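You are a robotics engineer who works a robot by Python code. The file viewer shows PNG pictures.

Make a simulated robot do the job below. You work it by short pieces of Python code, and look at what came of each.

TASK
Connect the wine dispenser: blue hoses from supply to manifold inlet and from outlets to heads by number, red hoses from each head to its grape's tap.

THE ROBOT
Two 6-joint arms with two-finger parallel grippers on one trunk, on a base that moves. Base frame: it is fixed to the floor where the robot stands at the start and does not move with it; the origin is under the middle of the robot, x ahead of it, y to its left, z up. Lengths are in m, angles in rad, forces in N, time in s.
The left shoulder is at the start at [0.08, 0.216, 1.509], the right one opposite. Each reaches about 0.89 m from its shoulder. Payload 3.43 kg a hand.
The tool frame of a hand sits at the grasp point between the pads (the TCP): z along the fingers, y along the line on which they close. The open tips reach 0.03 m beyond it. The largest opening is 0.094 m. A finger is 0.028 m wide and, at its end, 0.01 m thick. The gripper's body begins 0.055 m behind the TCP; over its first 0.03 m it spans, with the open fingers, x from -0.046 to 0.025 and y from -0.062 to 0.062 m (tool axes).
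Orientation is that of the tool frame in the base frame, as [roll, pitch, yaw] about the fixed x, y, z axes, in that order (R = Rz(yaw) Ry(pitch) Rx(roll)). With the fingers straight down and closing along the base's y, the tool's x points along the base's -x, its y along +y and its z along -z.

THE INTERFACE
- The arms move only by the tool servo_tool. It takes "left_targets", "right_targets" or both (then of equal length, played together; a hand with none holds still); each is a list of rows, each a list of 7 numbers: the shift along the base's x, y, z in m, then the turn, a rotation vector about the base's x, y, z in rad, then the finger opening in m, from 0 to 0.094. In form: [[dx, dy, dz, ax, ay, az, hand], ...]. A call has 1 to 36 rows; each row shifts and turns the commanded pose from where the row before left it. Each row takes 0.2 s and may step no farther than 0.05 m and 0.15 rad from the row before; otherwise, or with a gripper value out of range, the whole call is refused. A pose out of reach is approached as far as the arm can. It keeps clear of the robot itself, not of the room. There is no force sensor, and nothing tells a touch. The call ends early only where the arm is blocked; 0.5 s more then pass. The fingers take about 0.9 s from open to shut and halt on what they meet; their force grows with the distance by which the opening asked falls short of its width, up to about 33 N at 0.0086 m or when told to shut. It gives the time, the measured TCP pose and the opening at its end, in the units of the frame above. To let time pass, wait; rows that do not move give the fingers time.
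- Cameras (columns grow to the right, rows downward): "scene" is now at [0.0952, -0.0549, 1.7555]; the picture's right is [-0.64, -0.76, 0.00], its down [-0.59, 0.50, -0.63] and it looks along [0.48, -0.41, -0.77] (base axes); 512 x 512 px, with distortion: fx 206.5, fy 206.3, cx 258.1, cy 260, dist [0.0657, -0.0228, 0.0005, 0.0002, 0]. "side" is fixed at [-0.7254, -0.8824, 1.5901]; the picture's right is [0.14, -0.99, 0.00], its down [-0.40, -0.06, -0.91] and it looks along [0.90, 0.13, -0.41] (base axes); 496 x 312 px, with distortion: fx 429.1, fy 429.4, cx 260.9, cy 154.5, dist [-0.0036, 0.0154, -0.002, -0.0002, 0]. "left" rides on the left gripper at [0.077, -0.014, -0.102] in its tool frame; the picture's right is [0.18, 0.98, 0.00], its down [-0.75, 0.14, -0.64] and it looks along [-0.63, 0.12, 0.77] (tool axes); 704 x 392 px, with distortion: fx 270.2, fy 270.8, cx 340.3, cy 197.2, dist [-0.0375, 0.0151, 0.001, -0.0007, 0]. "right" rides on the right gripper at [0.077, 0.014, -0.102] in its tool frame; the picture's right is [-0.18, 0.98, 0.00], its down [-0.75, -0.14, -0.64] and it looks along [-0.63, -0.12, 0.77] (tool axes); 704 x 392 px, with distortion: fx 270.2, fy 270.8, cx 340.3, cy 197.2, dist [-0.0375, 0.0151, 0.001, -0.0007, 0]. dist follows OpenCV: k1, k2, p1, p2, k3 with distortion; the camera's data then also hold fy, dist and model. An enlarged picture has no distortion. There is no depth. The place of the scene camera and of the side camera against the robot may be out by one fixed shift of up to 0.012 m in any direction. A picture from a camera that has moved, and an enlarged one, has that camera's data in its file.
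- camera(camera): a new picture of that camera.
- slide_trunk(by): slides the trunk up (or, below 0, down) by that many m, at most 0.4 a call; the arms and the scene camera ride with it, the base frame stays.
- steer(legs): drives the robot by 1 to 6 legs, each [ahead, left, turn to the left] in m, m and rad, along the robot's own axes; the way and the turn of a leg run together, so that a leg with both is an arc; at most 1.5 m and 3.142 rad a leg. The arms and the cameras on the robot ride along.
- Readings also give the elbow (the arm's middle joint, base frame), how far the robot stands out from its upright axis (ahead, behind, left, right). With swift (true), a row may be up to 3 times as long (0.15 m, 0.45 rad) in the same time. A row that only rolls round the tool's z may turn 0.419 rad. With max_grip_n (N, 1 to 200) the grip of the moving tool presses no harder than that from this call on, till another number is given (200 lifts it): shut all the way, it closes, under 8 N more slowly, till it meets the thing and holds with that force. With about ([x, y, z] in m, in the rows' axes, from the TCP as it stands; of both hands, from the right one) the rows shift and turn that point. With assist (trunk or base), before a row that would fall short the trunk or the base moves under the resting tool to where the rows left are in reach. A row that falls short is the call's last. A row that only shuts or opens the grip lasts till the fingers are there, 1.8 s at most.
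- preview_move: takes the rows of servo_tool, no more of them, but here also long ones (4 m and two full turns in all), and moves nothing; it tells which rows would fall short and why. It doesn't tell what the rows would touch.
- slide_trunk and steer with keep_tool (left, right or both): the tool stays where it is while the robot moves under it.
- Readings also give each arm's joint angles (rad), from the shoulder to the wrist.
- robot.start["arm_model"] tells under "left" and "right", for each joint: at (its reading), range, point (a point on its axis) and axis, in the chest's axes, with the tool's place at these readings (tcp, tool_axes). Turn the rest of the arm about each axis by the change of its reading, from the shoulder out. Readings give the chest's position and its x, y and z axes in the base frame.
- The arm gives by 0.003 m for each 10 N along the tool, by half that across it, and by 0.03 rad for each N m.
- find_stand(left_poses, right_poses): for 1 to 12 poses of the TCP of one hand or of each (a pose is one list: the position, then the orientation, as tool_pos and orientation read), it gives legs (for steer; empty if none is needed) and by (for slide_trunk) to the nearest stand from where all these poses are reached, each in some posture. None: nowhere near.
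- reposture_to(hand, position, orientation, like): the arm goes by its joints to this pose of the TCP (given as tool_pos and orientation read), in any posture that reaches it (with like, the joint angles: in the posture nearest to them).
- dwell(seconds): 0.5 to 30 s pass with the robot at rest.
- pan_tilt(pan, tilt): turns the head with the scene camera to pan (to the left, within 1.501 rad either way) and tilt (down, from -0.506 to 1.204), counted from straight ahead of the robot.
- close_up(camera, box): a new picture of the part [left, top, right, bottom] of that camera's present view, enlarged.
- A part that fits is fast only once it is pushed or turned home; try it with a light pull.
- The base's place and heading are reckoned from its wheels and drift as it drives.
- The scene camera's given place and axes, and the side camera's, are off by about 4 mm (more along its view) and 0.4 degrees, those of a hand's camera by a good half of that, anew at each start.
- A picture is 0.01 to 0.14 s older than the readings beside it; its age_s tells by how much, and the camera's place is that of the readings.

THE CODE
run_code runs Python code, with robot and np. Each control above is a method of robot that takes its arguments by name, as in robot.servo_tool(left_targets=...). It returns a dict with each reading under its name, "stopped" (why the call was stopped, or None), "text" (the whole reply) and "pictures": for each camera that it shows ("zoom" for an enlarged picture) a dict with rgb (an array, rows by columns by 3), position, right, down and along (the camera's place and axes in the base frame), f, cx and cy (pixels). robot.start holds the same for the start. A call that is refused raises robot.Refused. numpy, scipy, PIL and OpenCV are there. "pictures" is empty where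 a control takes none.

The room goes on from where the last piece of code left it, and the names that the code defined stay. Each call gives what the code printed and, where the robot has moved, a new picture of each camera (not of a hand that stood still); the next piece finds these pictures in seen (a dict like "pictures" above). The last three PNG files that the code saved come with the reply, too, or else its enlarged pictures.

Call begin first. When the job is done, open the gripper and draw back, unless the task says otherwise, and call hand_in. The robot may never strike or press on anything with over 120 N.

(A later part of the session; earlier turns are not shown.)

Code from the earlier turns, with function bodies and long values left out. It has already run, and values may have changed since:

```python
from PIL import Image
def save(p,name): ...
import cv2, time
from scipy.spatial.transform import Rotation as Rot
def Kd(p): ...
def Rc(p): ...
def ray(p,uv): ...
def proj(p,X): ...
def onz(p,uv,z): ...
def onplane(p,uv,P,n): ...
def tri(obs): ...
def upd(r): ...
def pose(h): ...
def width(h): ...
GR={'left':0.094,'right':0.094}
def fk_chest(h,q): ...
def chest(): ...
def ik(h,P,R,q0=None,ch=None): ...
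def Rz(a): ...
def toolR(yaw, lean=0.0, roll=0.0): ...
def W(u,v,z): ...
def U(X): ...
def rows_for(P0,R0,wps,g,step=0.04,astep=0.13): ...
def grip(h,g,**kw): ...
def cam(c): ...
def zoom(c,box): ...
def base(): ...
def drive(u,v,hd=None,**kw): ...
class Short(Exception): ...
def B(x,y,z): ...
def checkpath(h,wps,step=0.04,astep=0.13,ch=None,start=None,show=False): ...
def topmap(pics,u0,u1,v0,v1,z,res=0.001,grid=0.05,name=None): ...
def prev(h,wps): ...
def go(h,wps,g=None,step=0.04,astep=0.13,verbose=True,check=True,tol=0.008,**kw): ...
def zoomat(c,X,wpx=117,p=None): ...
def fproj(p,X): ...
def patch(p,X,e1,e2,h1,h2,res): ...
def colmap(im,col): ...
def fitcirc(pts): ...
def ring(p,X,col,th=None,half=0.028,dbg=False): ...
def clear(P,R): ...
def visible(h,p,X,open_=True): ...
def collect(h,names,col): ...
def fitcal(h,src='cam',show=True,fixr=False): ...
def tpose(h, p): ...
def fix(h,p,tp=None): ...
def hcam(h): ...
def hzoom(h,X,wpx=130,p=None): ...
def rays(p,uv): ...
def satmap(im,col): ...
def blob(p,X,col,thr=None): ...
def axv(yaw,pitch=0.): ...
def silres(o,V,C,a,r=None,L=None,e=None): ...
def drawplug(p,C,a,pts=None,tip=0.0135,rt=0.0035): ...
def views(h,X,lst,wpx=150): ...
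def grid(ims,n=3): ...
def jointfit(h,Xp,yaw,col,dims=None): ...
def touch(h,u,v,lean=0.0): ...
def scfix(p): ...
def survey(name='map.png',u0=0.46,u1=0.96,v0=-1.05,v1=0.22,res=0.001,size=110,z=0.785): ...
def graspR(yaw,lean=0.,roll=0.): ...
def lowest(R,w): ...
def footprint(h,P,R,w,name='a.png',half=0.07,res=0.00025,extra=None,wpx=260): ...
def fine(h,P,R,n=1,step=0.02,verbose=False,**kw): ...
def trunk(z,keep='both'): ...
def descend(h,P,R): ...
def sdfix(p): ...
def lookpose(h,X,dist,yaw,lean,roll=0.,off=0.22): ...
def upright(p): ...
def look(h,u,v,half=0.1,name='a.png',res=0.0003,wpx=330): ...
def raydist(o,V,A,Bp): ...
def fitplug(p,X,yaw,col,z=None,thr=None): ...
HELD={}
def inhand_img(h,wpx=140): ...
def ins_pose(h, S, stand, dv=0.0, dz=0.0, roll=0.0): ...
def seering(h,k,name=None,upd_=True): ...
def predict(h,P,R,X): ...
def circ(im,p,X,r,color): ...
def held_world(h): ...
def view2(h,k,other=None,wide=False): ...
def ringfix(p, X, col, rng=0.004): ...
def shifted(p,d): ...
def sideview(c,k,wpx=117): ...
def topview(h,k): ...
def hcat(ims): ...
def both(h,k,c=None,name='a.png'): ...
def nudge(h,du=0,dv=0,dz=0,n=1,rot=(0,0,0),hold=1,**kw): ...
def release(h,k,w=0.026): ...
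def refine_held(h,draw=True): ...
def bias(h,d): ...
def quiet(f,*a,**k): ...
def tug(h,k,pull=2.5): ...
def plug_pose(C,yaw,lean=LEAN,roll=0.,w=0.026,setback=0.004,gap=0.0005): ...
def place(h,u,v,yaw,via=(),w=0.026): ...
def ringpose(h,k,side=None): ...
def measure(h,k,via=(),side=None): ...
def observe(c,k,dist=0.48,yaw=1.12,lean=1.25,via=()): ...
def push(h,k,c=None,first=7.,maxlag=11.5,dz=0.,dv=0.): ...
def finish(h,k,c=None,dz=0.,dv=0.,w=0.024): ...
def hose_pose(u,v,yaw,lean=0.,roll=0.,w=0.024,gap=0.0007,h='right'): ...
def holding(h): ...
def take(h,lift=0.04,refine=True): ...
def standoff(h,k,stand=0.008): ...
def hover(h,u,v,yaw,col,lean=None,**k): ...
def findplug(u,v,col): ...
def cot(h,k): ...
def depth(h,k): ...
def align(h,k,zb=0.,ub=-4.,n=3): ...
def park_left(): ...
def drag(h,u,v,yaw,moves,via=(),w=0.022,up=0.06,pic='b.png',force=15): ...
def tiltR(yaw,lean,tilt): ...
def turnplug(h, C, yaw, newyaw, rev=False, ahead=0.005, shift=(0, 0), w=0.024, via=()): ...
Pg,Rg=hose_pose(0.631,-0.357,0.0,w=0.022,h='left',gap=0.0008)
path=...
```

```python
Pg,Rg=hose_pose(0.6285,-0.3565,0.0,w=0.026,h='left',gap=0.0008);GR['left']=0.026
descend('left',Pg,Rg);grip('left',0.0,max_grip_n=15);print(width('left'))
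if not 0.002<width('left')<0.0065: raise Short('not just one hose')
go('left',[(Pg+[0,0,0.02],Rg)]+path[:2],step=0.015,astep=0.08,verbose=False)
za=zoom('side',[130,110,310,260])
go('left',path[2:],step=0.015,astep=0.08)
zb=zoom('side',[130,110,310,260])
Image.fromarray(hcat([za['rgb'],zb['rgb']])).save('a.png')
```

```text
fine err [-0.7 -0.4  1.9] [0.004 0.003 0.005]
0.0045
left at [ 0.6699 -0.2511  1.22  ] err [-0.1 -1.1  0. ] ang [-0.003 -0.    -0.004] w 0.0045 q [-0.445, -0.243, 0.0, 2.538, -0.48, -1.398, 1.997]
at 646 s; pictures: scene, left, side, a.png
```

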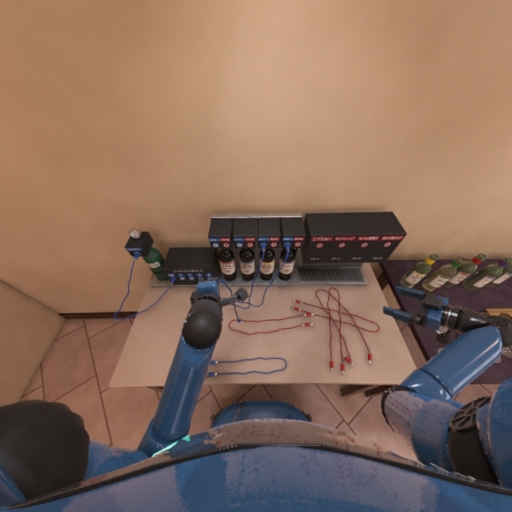

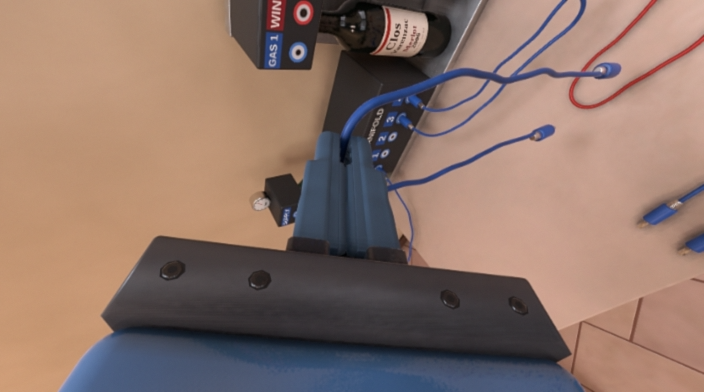

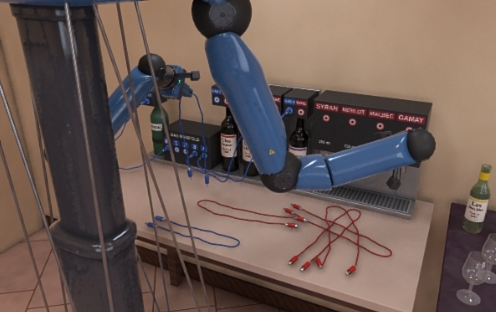

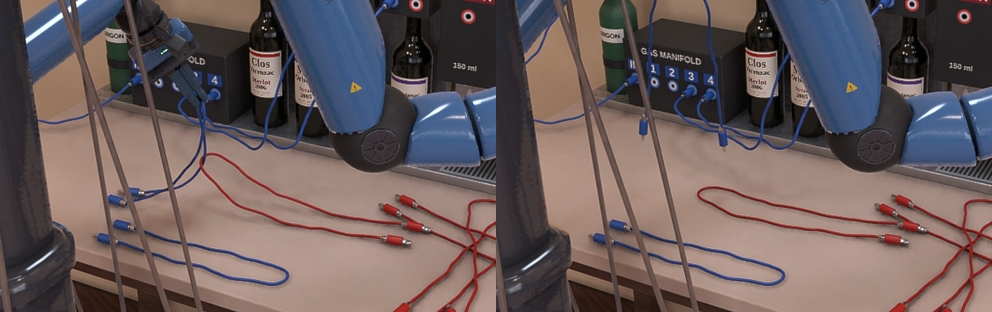

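```python
def TR(yaw,roll,tilt): return Rot.from_rotvec(W(0,-tilt,0)).as_matrix()@graspR(yaw,0,roll)
path=[(W(0.69,-0.16,1.20),TR(2.2,-0.9,0.2)),(W(0.70,-0.13,1.135),TR(2.8,-0.7,0.4)),(W(0.675,-0.075,1.11),TR(2.9,-0.7,0.35)),(W(0.63,0.0,1.06),TR(3.1,-0.65,0.25)),(W(0.585,0.08,0.98),TR(3.3,-0.5,0.1)),(W(0.55,0.14,0.90),TR(3.5,-0.35,0)),(W(0.535,0.16,0.825),TR(3.6,-0.2,0))]
print(prev('left',path))
w,qs=checkpath('left',path,0.2,0.8);print(w);print(qs.round(2))
for a,b in(((191,170),(541,133)),((207,175),(607,70))):
    print(U(tri([(sdfix(cam('side')),a),(hcam('left'),b)])[0]))
```

```text
None
2.3254471228564342e-08
[[-0.31 -0.22  0.    2.4  -0.75 -1.38  2.39]
 [-0.25 -0.1   0.    2.16 -0.79 -1.57  2.98]
 [-0.08 -0.16  0.    2.16 -0.72 -1.53  2.95]
 [ 0.21 -0.18  0.    2.09 -0.58 -1.5   2.9 ]
 [ 0.54 -0.1   0.    1.84 -0.41 -1.46  2.77]
 [ 0.77  0.05  0.    1.46 -0.33 -1.38  2.78]
 [ 0.9   0.18  0.    1.08 -0.2  -1.18  2.77]]
[ 0.6935 -0.2351  0.9237]
[ 0.687  -0.308   0.9228]
at 650 s; pictures: scene, side
```

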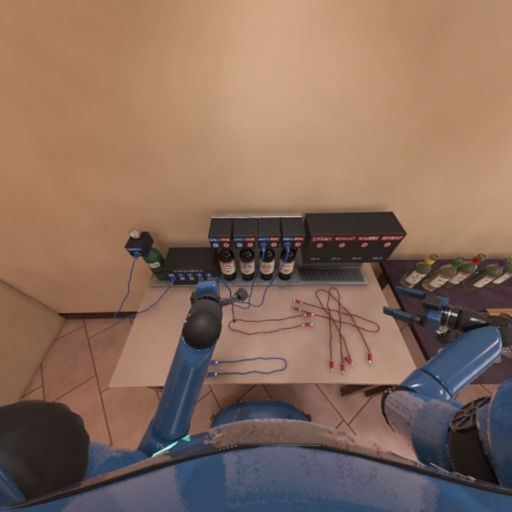

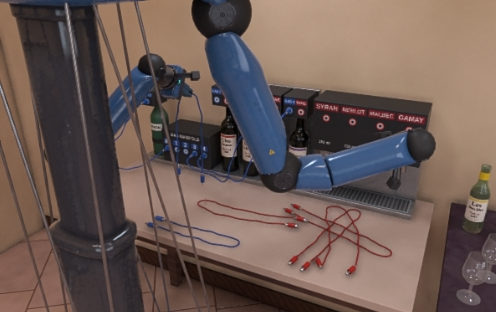

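```python
path=[(W(0.69,-0.18,1.19),TR(2.2,-0.9,0.2)),(W(0.70,-0.15,1.125),TR(2.6,-0.7,0.35)),(W(0.675,-0.085,1.10),TR(2.8,-0.7,0.35)),(W(0.63,0.0,1.05),TR(3.05,-0.65,0.25)),(W(0.585,0.08,0.97),TR(3.3,-0.5,0.1)),(W(0.555,0.13,0.89),TR(3.5,-0.35,0)),(W(0.545,0.15,0.825),TR(3.6,-0.2,0))]
go('left',path,step=0.012,astep=0.06)
grip('left',0.024)
go('left',[(W(0.545,0.15,0.90),None),(W(0.56,0.16,0.98),graspR(2.0,0.1)),(W(0.58,0.18,1.05),graspR(0.5,0.5))],verbose=False)
m,_=survey(v0=-0.7)
```

```text
left at [0.5451 0.1525 0.8243] err [ 0.1  2.5 -0.7] ang [-0.003  0.004 -0.   ] w 0.0044 q [0.864, 0.175, 0.0, 1.089, -0.197, -1.196, 2.803]
at 673 s; pictures: scene, left, side, map.png
```

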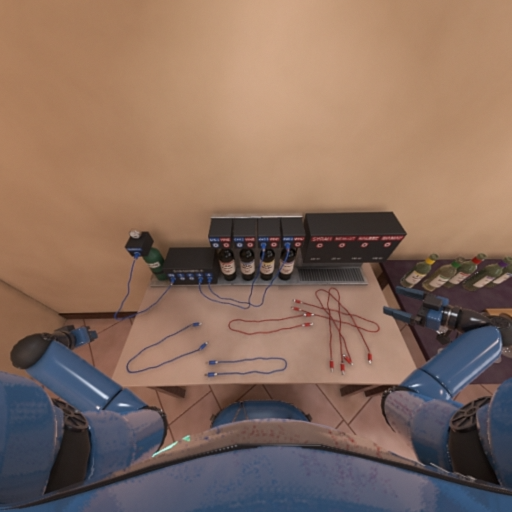

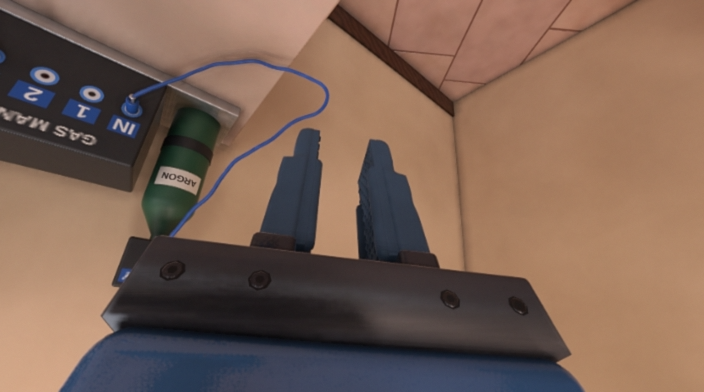

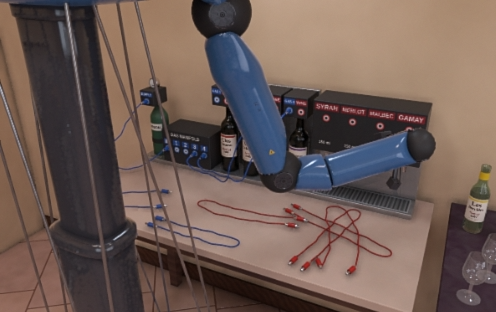

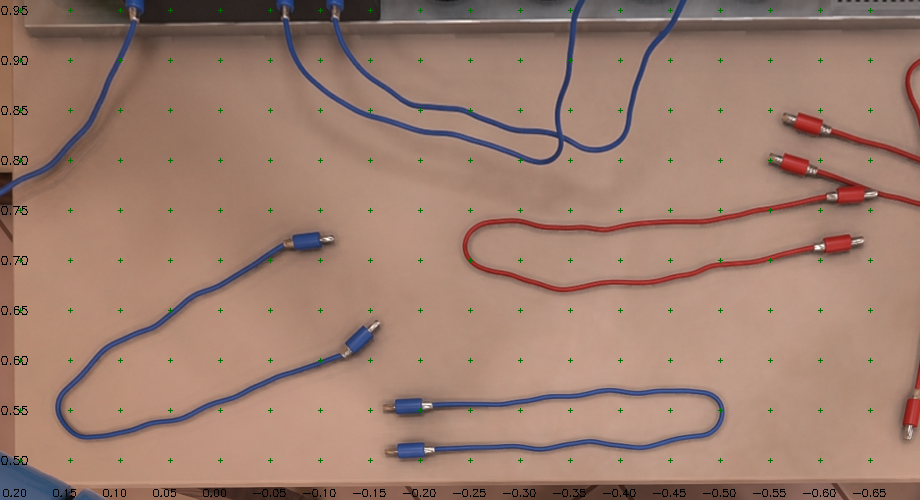

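```python
trunk(1.38,keep='left')
hover('left',0.72,-0.086,-1.47,'b',via=[(W(0.62,0.05,0.97),graspR(-0.4,0.3))])
```

```text
chest 1.3797 [0.5781 0.1784 1.0504] [ 0.6605 -0.8505  0.9933]
plug [ 0.7205 -0.0886  0.7887] -1.45 med 0.134 reach None c [-0.0055  0.      0.0259]
at 679 s; pictures: scene, right, left, side, a.png
```

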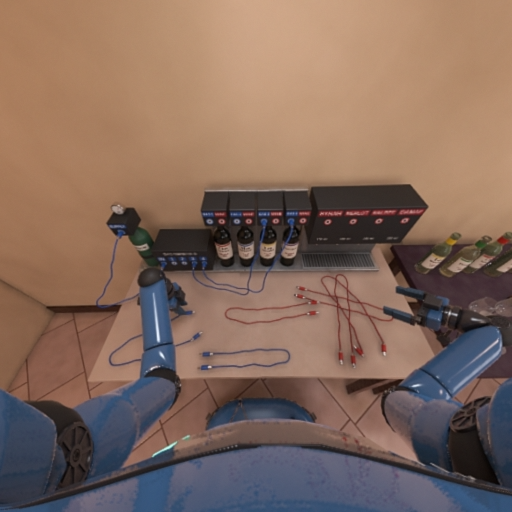

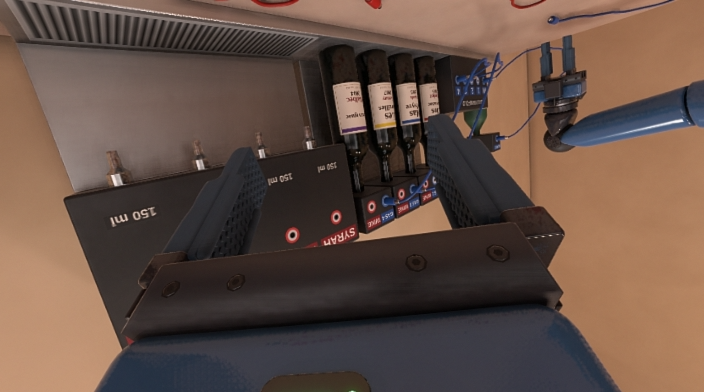

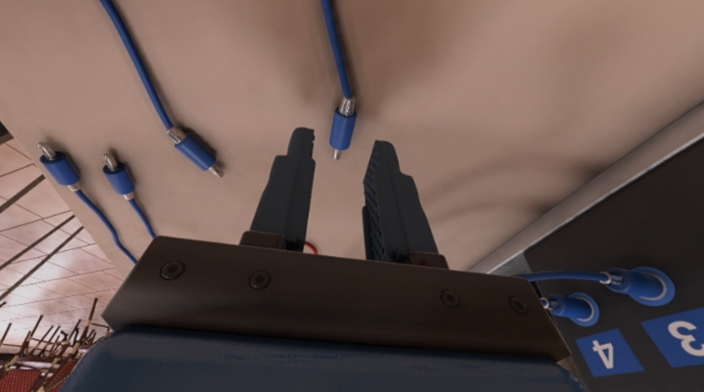

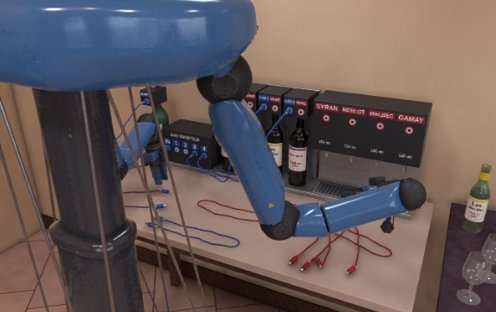

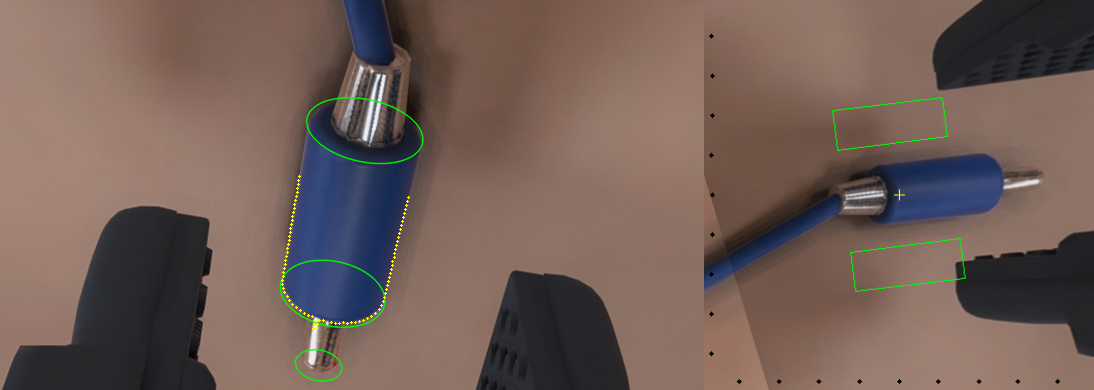

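```python
take('left')
go('left',[(W(0.76,-0.06,0.89),graspR(-0.7,0.15)),(W(0.81,-0.045,0.895),graspR(0,0.15))],step=0.02,astep=0.1,verbose=False)
standoff('left','m2')
observe('right','m2',dist=0.66,yaw=1.05,lean=1.02)
align('left','m2',zb=-0.3)
both('left','m2','right')
```

```text
grasp err [0.2 0.1 0.5]
width 0.0136 c [-0.0055  0.      0.0262] lean 0.15
held shift y,up mm -0.21 0.55 res 0.02
held shift y,up mm -0.03 -0.02 res 0.02
fine err [-0.5  0.4 -0.3] [-0.002  0.    -0.003]
observer [ 0.6732 -0.4862  1.0926] [0.181 0.272]
align (-8.6 0.1 -0.9) (-3.8 -0.4 -0.8)
left ring shift [0.  0.6 0.2] score 26.4 tip-ring mm [-3.6 -0.3 -1. ]
right ring shift [-0. -1.  0.] score 40.8
at 694 s; pictures: scene, right, left, side, b.png, a.png
```

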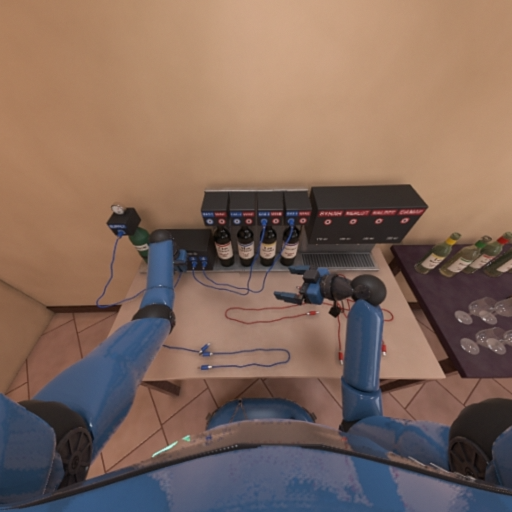

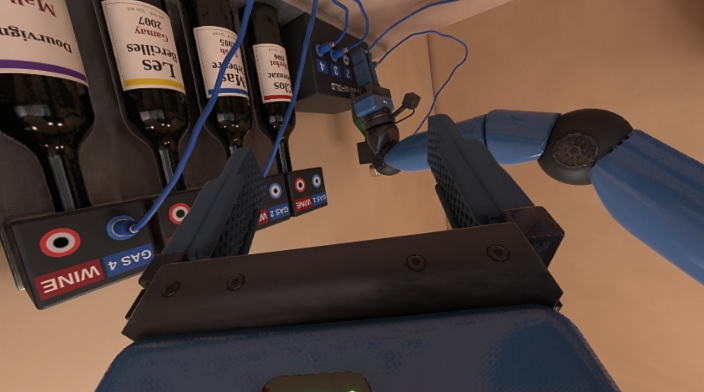

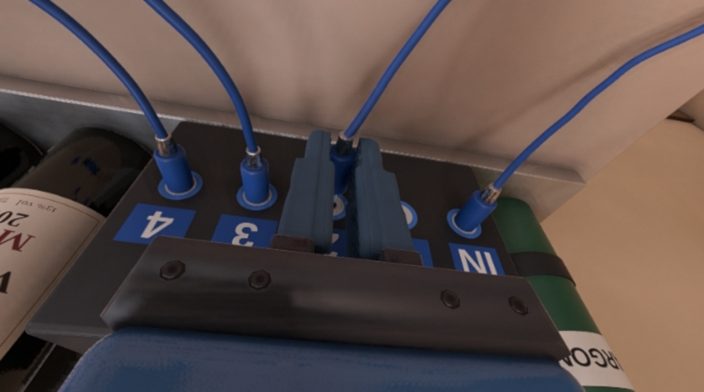

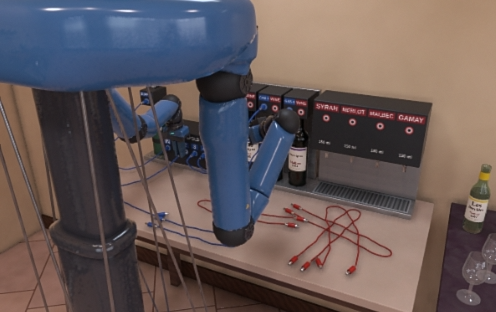

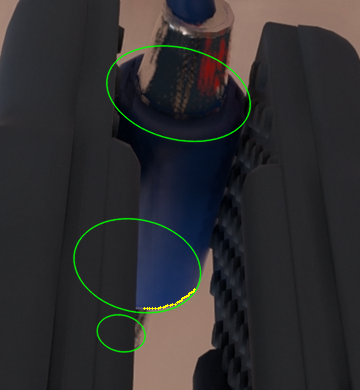

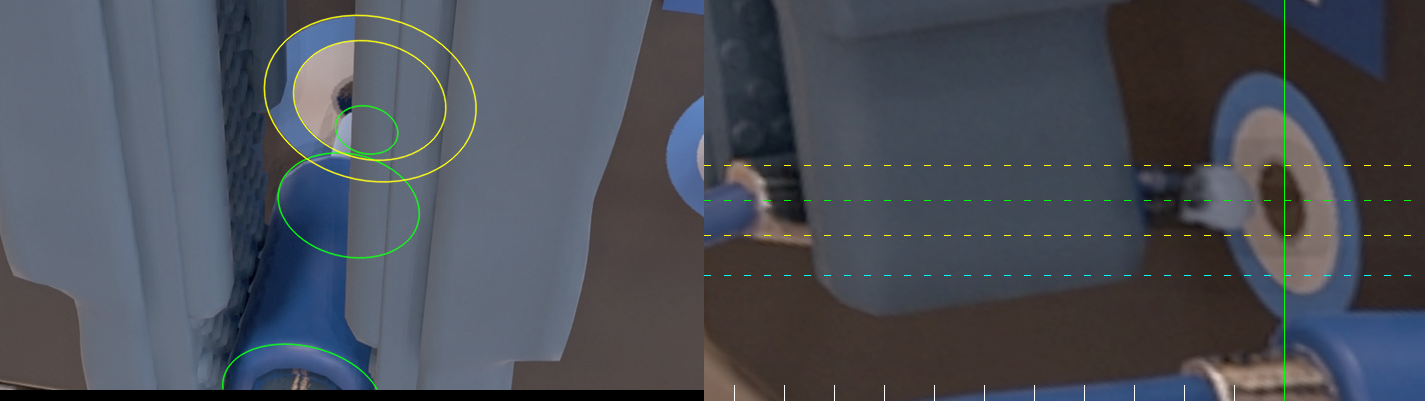

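```python
finish('left','m2','right',dv=0.3)
go('left',[(W(0.74,0.0,1.02),graspR(0,0.4)),(W(0.62,0.14,1.08),graspR(0,0.6))],verbose=False)
go('right',[(W(0.66,-0.8,1.08),graspR(0.8,1.1))],verbose=False)
m,_=survey(v0=-0.6)
```

```text
7:1.3(lag 2.1) 12:3.7(lag 3.1) 16:7.0(lag 4.6) 19:8.1(lag 6.5) 22:11.9(lag 3.8) 24:12.8(lag 6.7) 26:12.8(lag 8.7) off [14.   0.1 -1. ] w 0.0136
tug: depth home 12.8 pulled 12.9 neutral 12.9
at 709 s; pictures: scene, right, left, side, a.png, map.png
```

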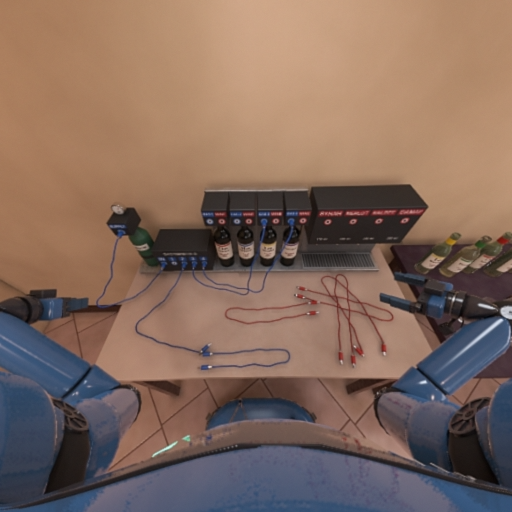

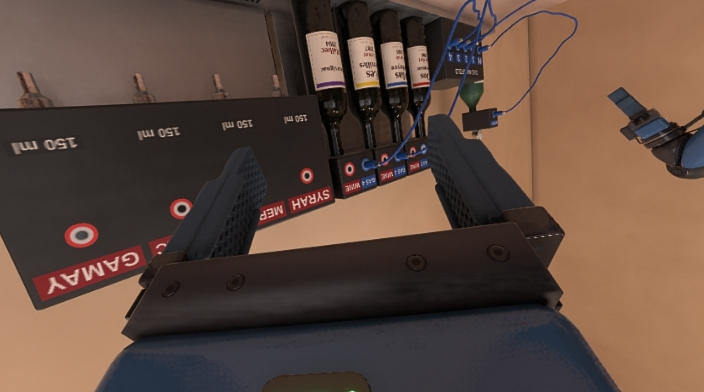

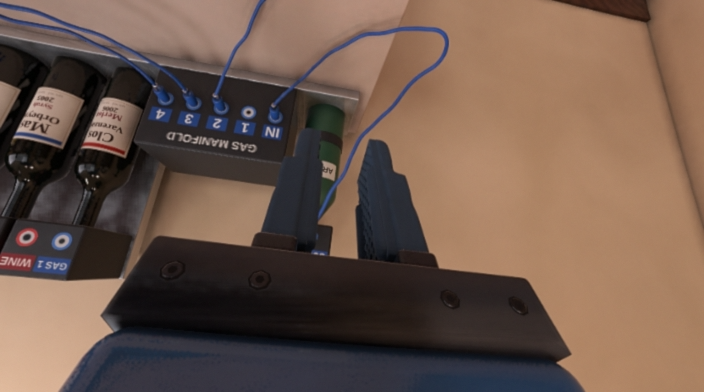

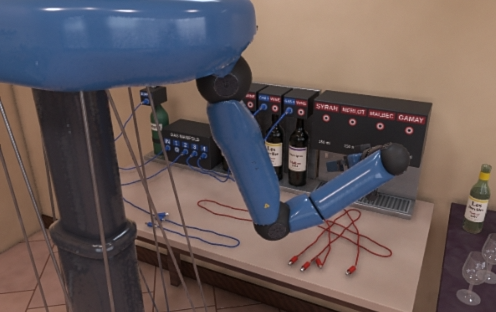

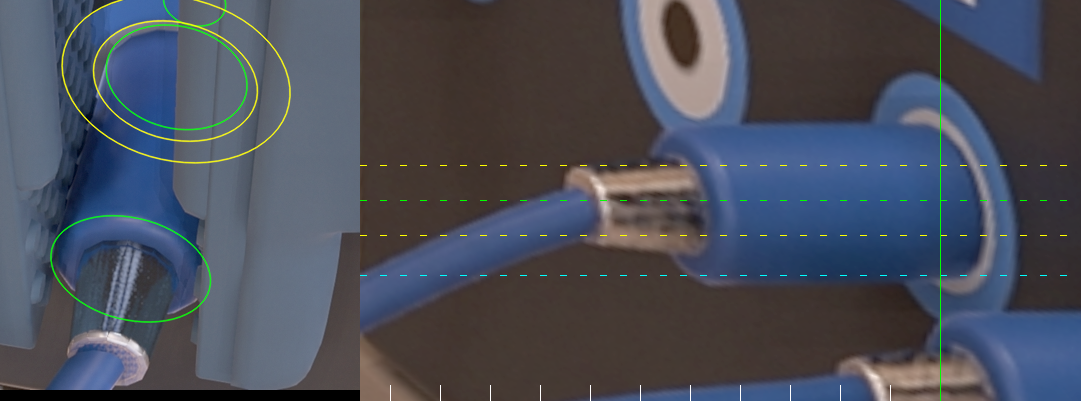

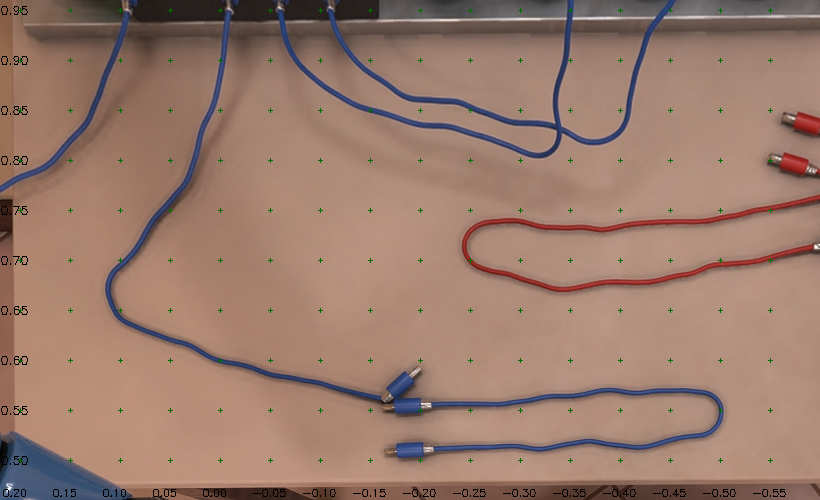

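```python
drag('left',0.572,-0.122,-1.82,[(0.005,0.01,0.03,0),(0.075,-0.02,0.035,0.1),(0.08,0.0,0.012,0.1),(0.085,0.04,0.006,0.1),(0.085,0.04,0.002,0.1)],via=[(W(0.56,0.0,0.97),graspR(-0.9,0.25))],pic=None)
P,R=pose('left');go('left',[(W(0.62,-0.12,0.89),graspR(-0.6,0.1))],verbose=False)
look('left',0.64,-0.14,0.06)
```

```text
Traceback (most recent call last):
  File "code96", line 2, in <module>
    drag('left',0.572,-0.122,-1.82,[(0.005,0.01,0.03,0),(0.075,-0.02,0.035,0.1),(0.08,0.0,0.012,0.1),(0.085,0.04,0.006,0.1),(0.085,0.04,0.002,0.1)],via=[(W(0.56,0.0,0.97),graspR(-0.9,0.25))],pic=None)
    ~~~~^^^^^^^^^^^^^^^^^^^^^^^^^^^^^^^^^^^^^^^^^^^^^^^^^^^^^^^^^^^^^^^^^^^^^^^^^^^^^^^^^^^^^^^^^^^^^^^^^^^^^^^^^^^^^^^^^^^^^^^^^^^^^^^^^^^^^^^^^^^^^^^^^^^^^^^^^^^^^^^^^^^^^^^^^^^^^^^^^^^^^^^^^^^^^^^^
  File "code83", line 4, in drag
    go(h,list(via)+[(Pg+[0,0,0.05],Rg)],g=w,verbose=False)
    ~~^^^^^^^^^^^^^^^^^^^^^^^^^^^^^^^^^^^^^^^^^^^^^^^^^^^^
  File "code11", line 9, in go
    if t: raise Short(t)
          ^^^^^^^^^^^^^^
Short: left hand would fall short: row 1, 2 (row 1: joint 5 at its end (1 is at the shoulder); short by 0.167 m and 0.873 rad; another posture of the arm reaches the last pose; with assist the robot looks for a place from which the rows are in reach)
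at 709 s; pictures: scene, side
```

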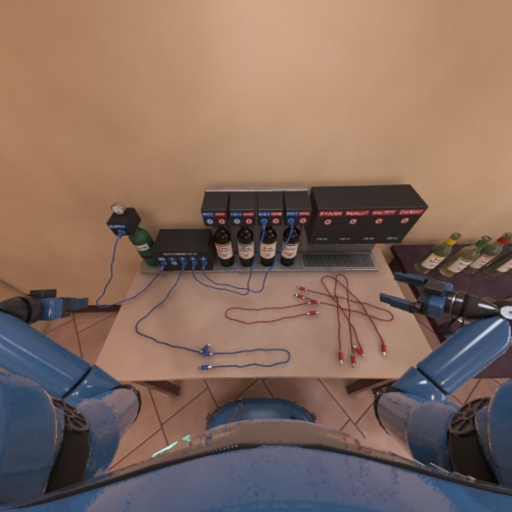

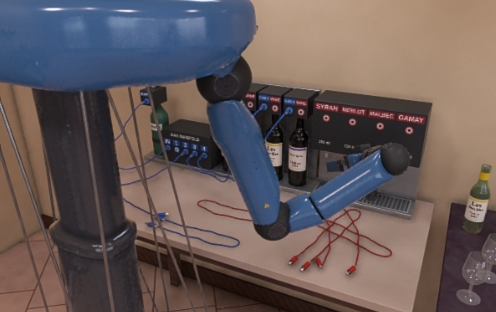

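```python
trunk(1.509)
drag('left',0.572,-0.122,-1.82,[(0.005,0.01,0.03,0),(0.075,-0.02,0.035,0.1),(0.08,0.0,0.012,0.1),(0.085,0.04,0.006,0.1),(0.085,0.04,0.002,0.1)],via=[(W(0.60,0.0,0.95),graspR(-0.5,0.25))],pic=None)
P,R=pose('left');go('left',[(W(0.62,-0.12,0.89),graspR(-0.6,0.1))],verbose=False)
look('left',0.64,-0.14,0.06)
```

```text
chest 1.5092 [0.6226 0.1389 1.0781] [ 0.6616 -0.8032  1.0763]
fine err [-0.1 -1.5 -0.8] [-0.008 -0.001 -0.007]
width 0.0042
at 726 s; pictures: scene, left, side, a.png
```

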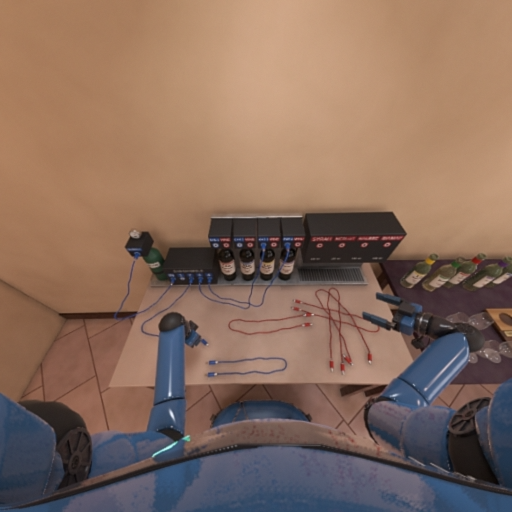

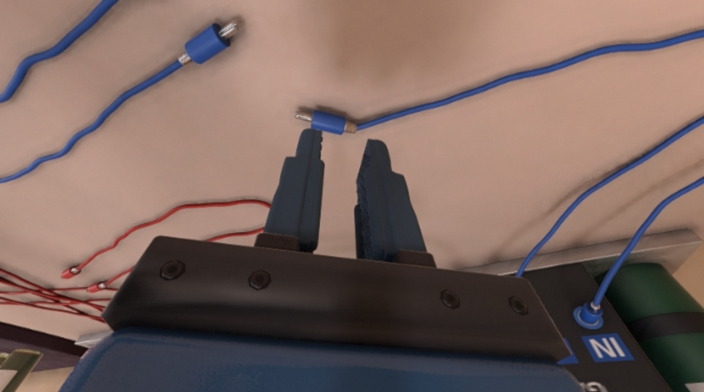

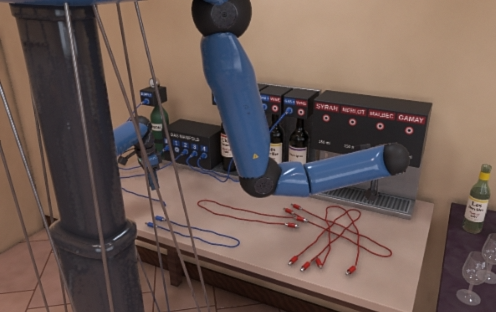

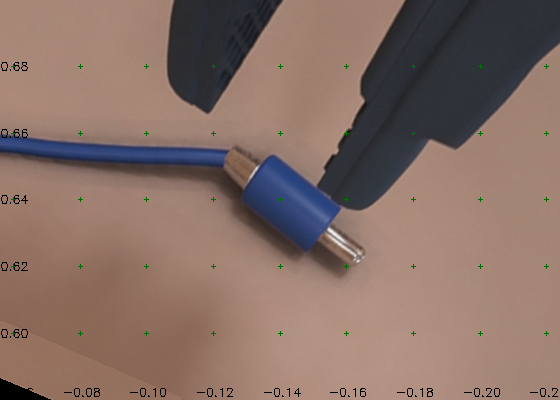

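```python
hover('left',0.639,-0.143,-2.2,'b')
take('left')
go('left',[(W(0.66,-0.14,0.95),graspR(-1.6,0.15)),(W(0.72,-0.14,1.08),tiltR(-0.8,0.15,0.25)),(W(0.79,-0.16,1.19),graspR(-0.2,0.5)),(W(0.84,-0.30,1.16),graspR(0,0.3))],step=0.02,astep=0.1,verbose=False)
standoff('left','g2')
observe('right','g2',dist=0.55,yaw=1.12,lean=1.15)
align('left','g2',zb=-0.3)
both('left','g2','right')
```

```text
plug [ 0.6375 -0.1423  0.7887] -2.242 med 0.091 reach None c [-0.0055 -0.      0.0259]
grasp err [0.5 0.1 0.5]
width 0.0137 c [-0.0057  0.      0.0263] lean 0.153
held shift y,up mm -0.35 -1.08 res 0.03
held shift y,up mm 0.24 -0.32 res 0.02
fine err [ 0.3 -0.3  0.4] [0.002 0.001 0.   ]
observer [ 0.7429 -0.6897  1.2518] [0.112 0.415]
align (-8.0 -1.0 0.2) (-4.3 -0.4 -0.5)
left ring shift [0.  0.5 0.3] score 27.8 tip-ring mm [-4.6 -0.4 -0.3]
right ring shift [-0.  -1.  -0.3] score 52.0
at 745 s; pictures: scene, right, left, side, b.png, a.png
```

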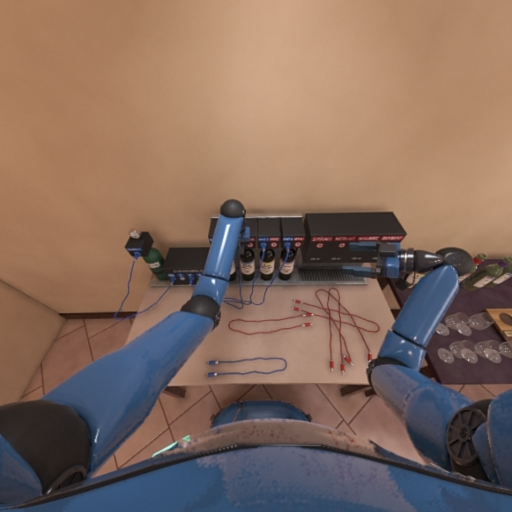

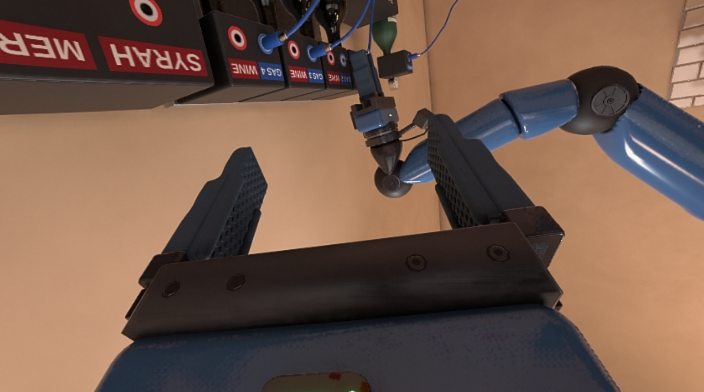

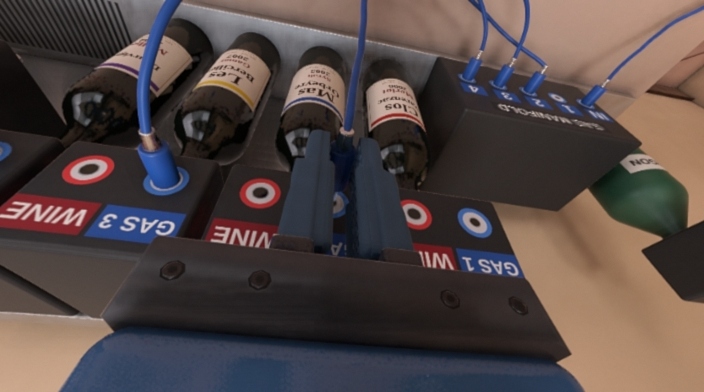

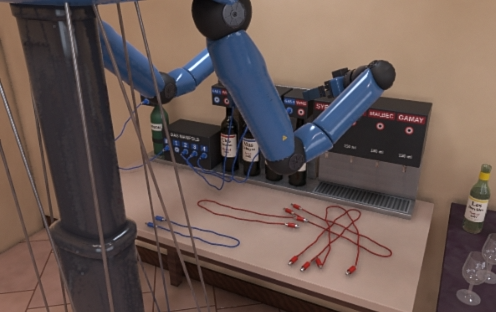

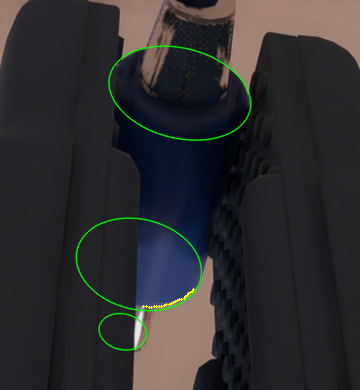

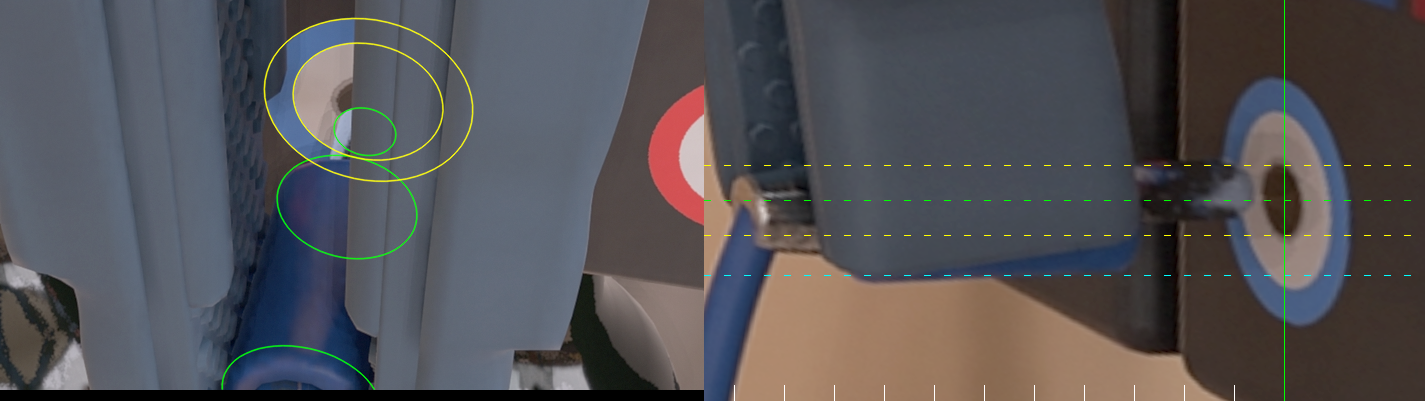

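```python
def pitchfix(h,ang,dz=0.):
    # the held plug is tip-up by ang: update the model and turn the hand nose-down
    k=HELD[h];P,R=pose(h);k['a']=R.T@Rot.from_rotvec(W(0,-ang,0)).as_matrix()@R@k['a']
    nudge(h,26*ang,0,dz,rot=(0,ang,0))
pitchfix('left',0.035)
finish('left','g2','right',dv=0.3)
go('left',[(W(0.80,-0.25,1.22),graspR(0,0.5)),(W(0.72,-0.05,1.15),graspR(0,0.6)),(W(0.62,0.08,1.08),graspR(0,0.6))],verbose=False)
go('right',[(W(0.66,-0.85,1.12),graspR(0.8,1.1))],verbose=False)
m,_=survey(v0=-0.7)
```

```text
7:1.2(lag 0.1) 12:5.9(lag 0.7) 16:7.0(lag 4.4) 19:7.8(lag 5.6) 22:8.7(lag 7.7) 24:12.7(lag 6.0) 26:12.7(lag 8.4) off [13.  -0.1 -0.2] w 0.0137
tug: depth home 12.8 pulled 12.8 neutral 12.7
Traceback (most recent call last):
  File "code99", line 7, in <module>
    finish('left','g2','right',dv=0.3)
    ~~~~~~^^^^^^^^^^^^^^^^^^^^^^^^^^^^
  File "code69", line 20, in finish
    release(h,k,w)
    ~~~~~~~^^^^^^^
  File "code56", line 6, in release
    go(h,[(P+W(-0.008,0,0.025),R,0.012),(P+W(-0.035,0,0.06),R)],step=0.02,verbose=False)
    ~~^^^^^^^^^^^^^^^^^^^^^^^^^^^^^^^^^^^^^^^^^^^^^^^^^^^^^^^^^^^^^^^^^^^^^^^^^^^^^^^^^^
  File "code11", line 9, in go
    if t: raise Short(t)
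          ^^^^^^^^^^^^^^
Short: left hand would fall short: row 4 (row 4: joint 5 at its end (1 is at the shoulder); short by 0.004 m and 0.0 rad; no clear posture reaches the last pose from here; it does with the base 0.0 m ahead and 0.1 to the left; it does with the tool turned by [-0.244, 0.087, -0.035] rad about the base axes; with assist the robot looks for a place from which the rows are in reach)
at 754 s; pictures: scene, left, side, 1710_zoom.png, 1713_zoom.png, 1716_zoom.png
```

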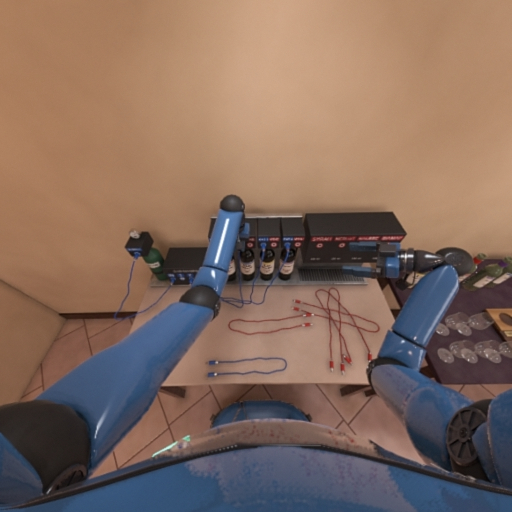

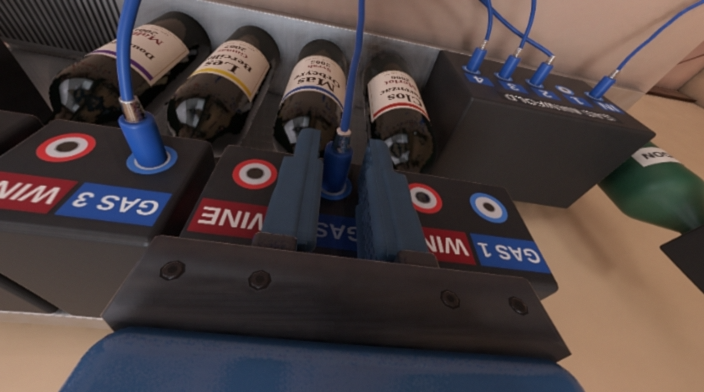

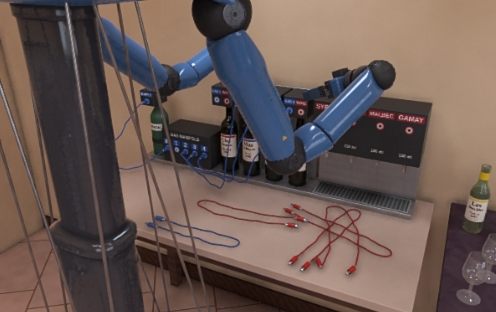

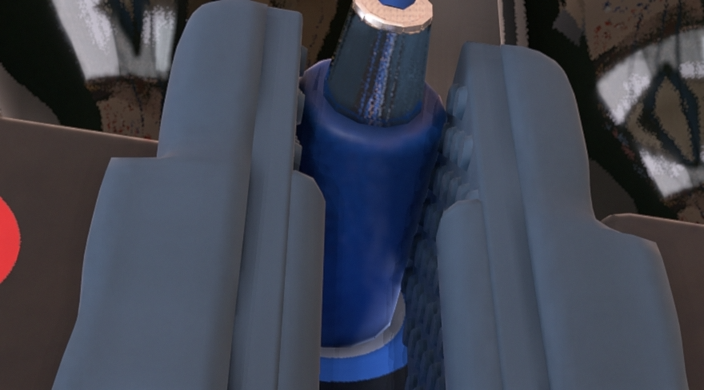

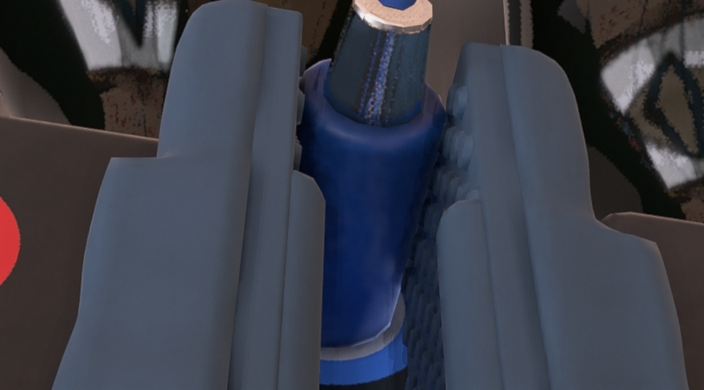

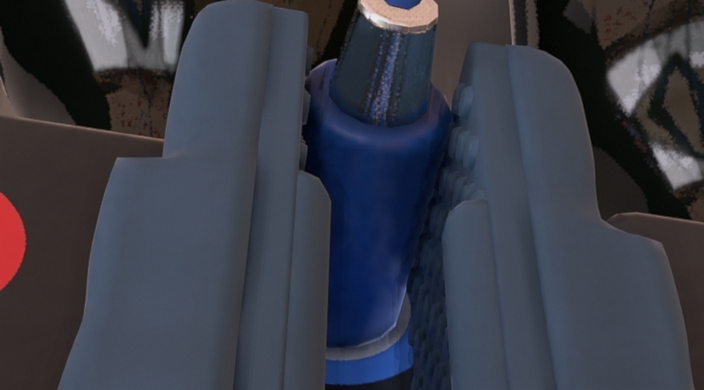

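```python
def release(h,k,w=0.026):
    grip(h,w)
    P,R=pose(h);R2=Rot.from_rotvec(W(0,-0.2,0)).as_matrix()@R
    go(h,[(P+W(-0.008,0,0.022),R,0.012),(P+W(-0.04,0,0.06),R2)],step=0.02,verbose=False)
release('left','g2',0.024)
Image.fromarray(quiet(sideview,'right','g2')).save('a.png')
go('left',[(W(0.80,-0.25,1.22),graspR(0,0.5)),(W(0.72,-0.05,1.15),graspR(0,0.6)),(W(0.62,0.08,1.08),graspR(0,0.6))],verbose=False)
go('right',[(W(0.66,-0.85,1.12),graspR(0.8,1.1))],verbose=False)
m,_=survey(v0=-0.7)
```

```text
at 761 s; pictures: scene, right, left, side, a.png, map.png
```

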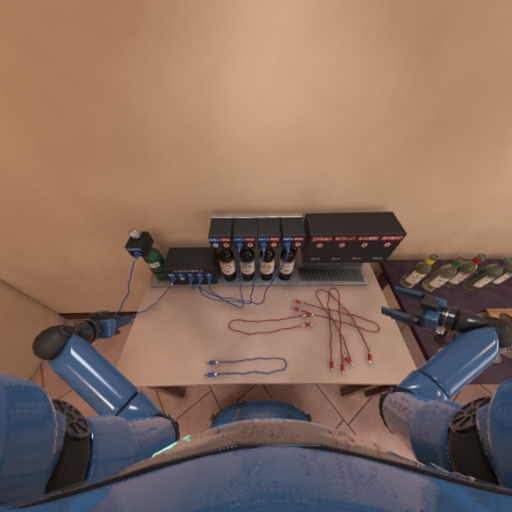

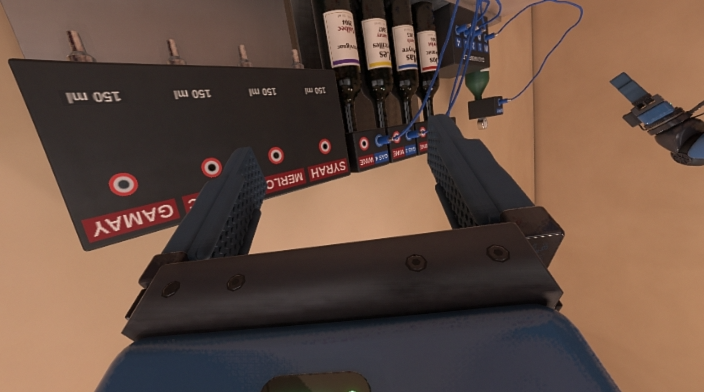

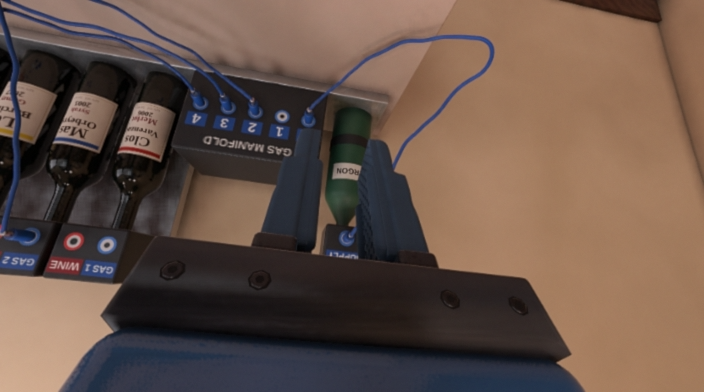

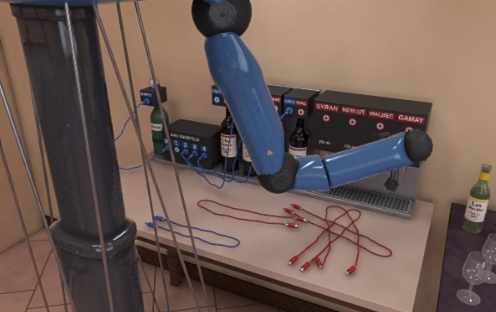

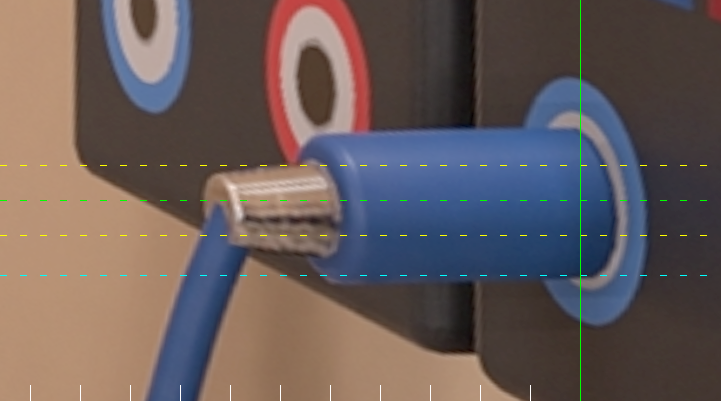

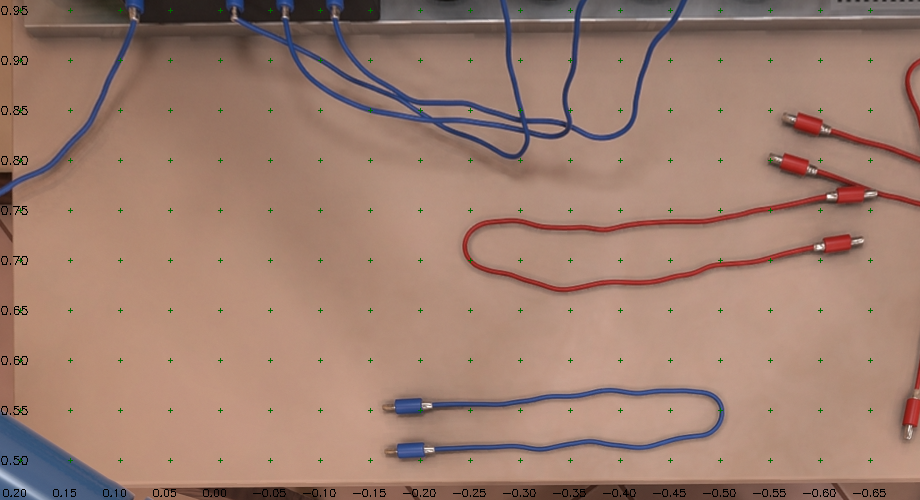

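```python
Pg,Rg=hose_pose(0.535,-0.275,1.6,w=0.064,h='left',gap=0.0004)
go('left',[(W(0.60,-0.05,0.97),graspR(0.7,0.25)),(W(0.56,-0.22,0.90),graspR(1.4,0.05)),(Pg+[0,0,0.05],Rg)],g=0.064,verbose=False)
descend('left',Pg,Rg);grip('left',0.0,max_grip_n=12);print(width('left'))
if not 0.006<width('left')<0.012: raise Short('not both')
Pd,Rd=hose_pose(0.655,0.0,1.35,w=0.03,h='left',gap=0.003)
go('left',[(Pg+[0,0,0.02],Rg),(W(0.60,-0.16,0.835),graspR(1.3)),(Pd+[0,0,0.015],Rd),(Pd,Rd)],step=0.015,verbose=False)
grip('left',0.05)
go('left',[(Pd+[0,0,0.07],Rd),(W(0.58,-0.1,0.92),graspR(0.2,0.0))],verbose=False)
look('left',0.63,-0.07,0.11,res=0.0004,wpx=500)
```

```text
fine err [0.  1.2 0.2] [ 0.001  0.    -0.004]
0.0087
at 779 s; pictures: scene, left, side, a.png
```

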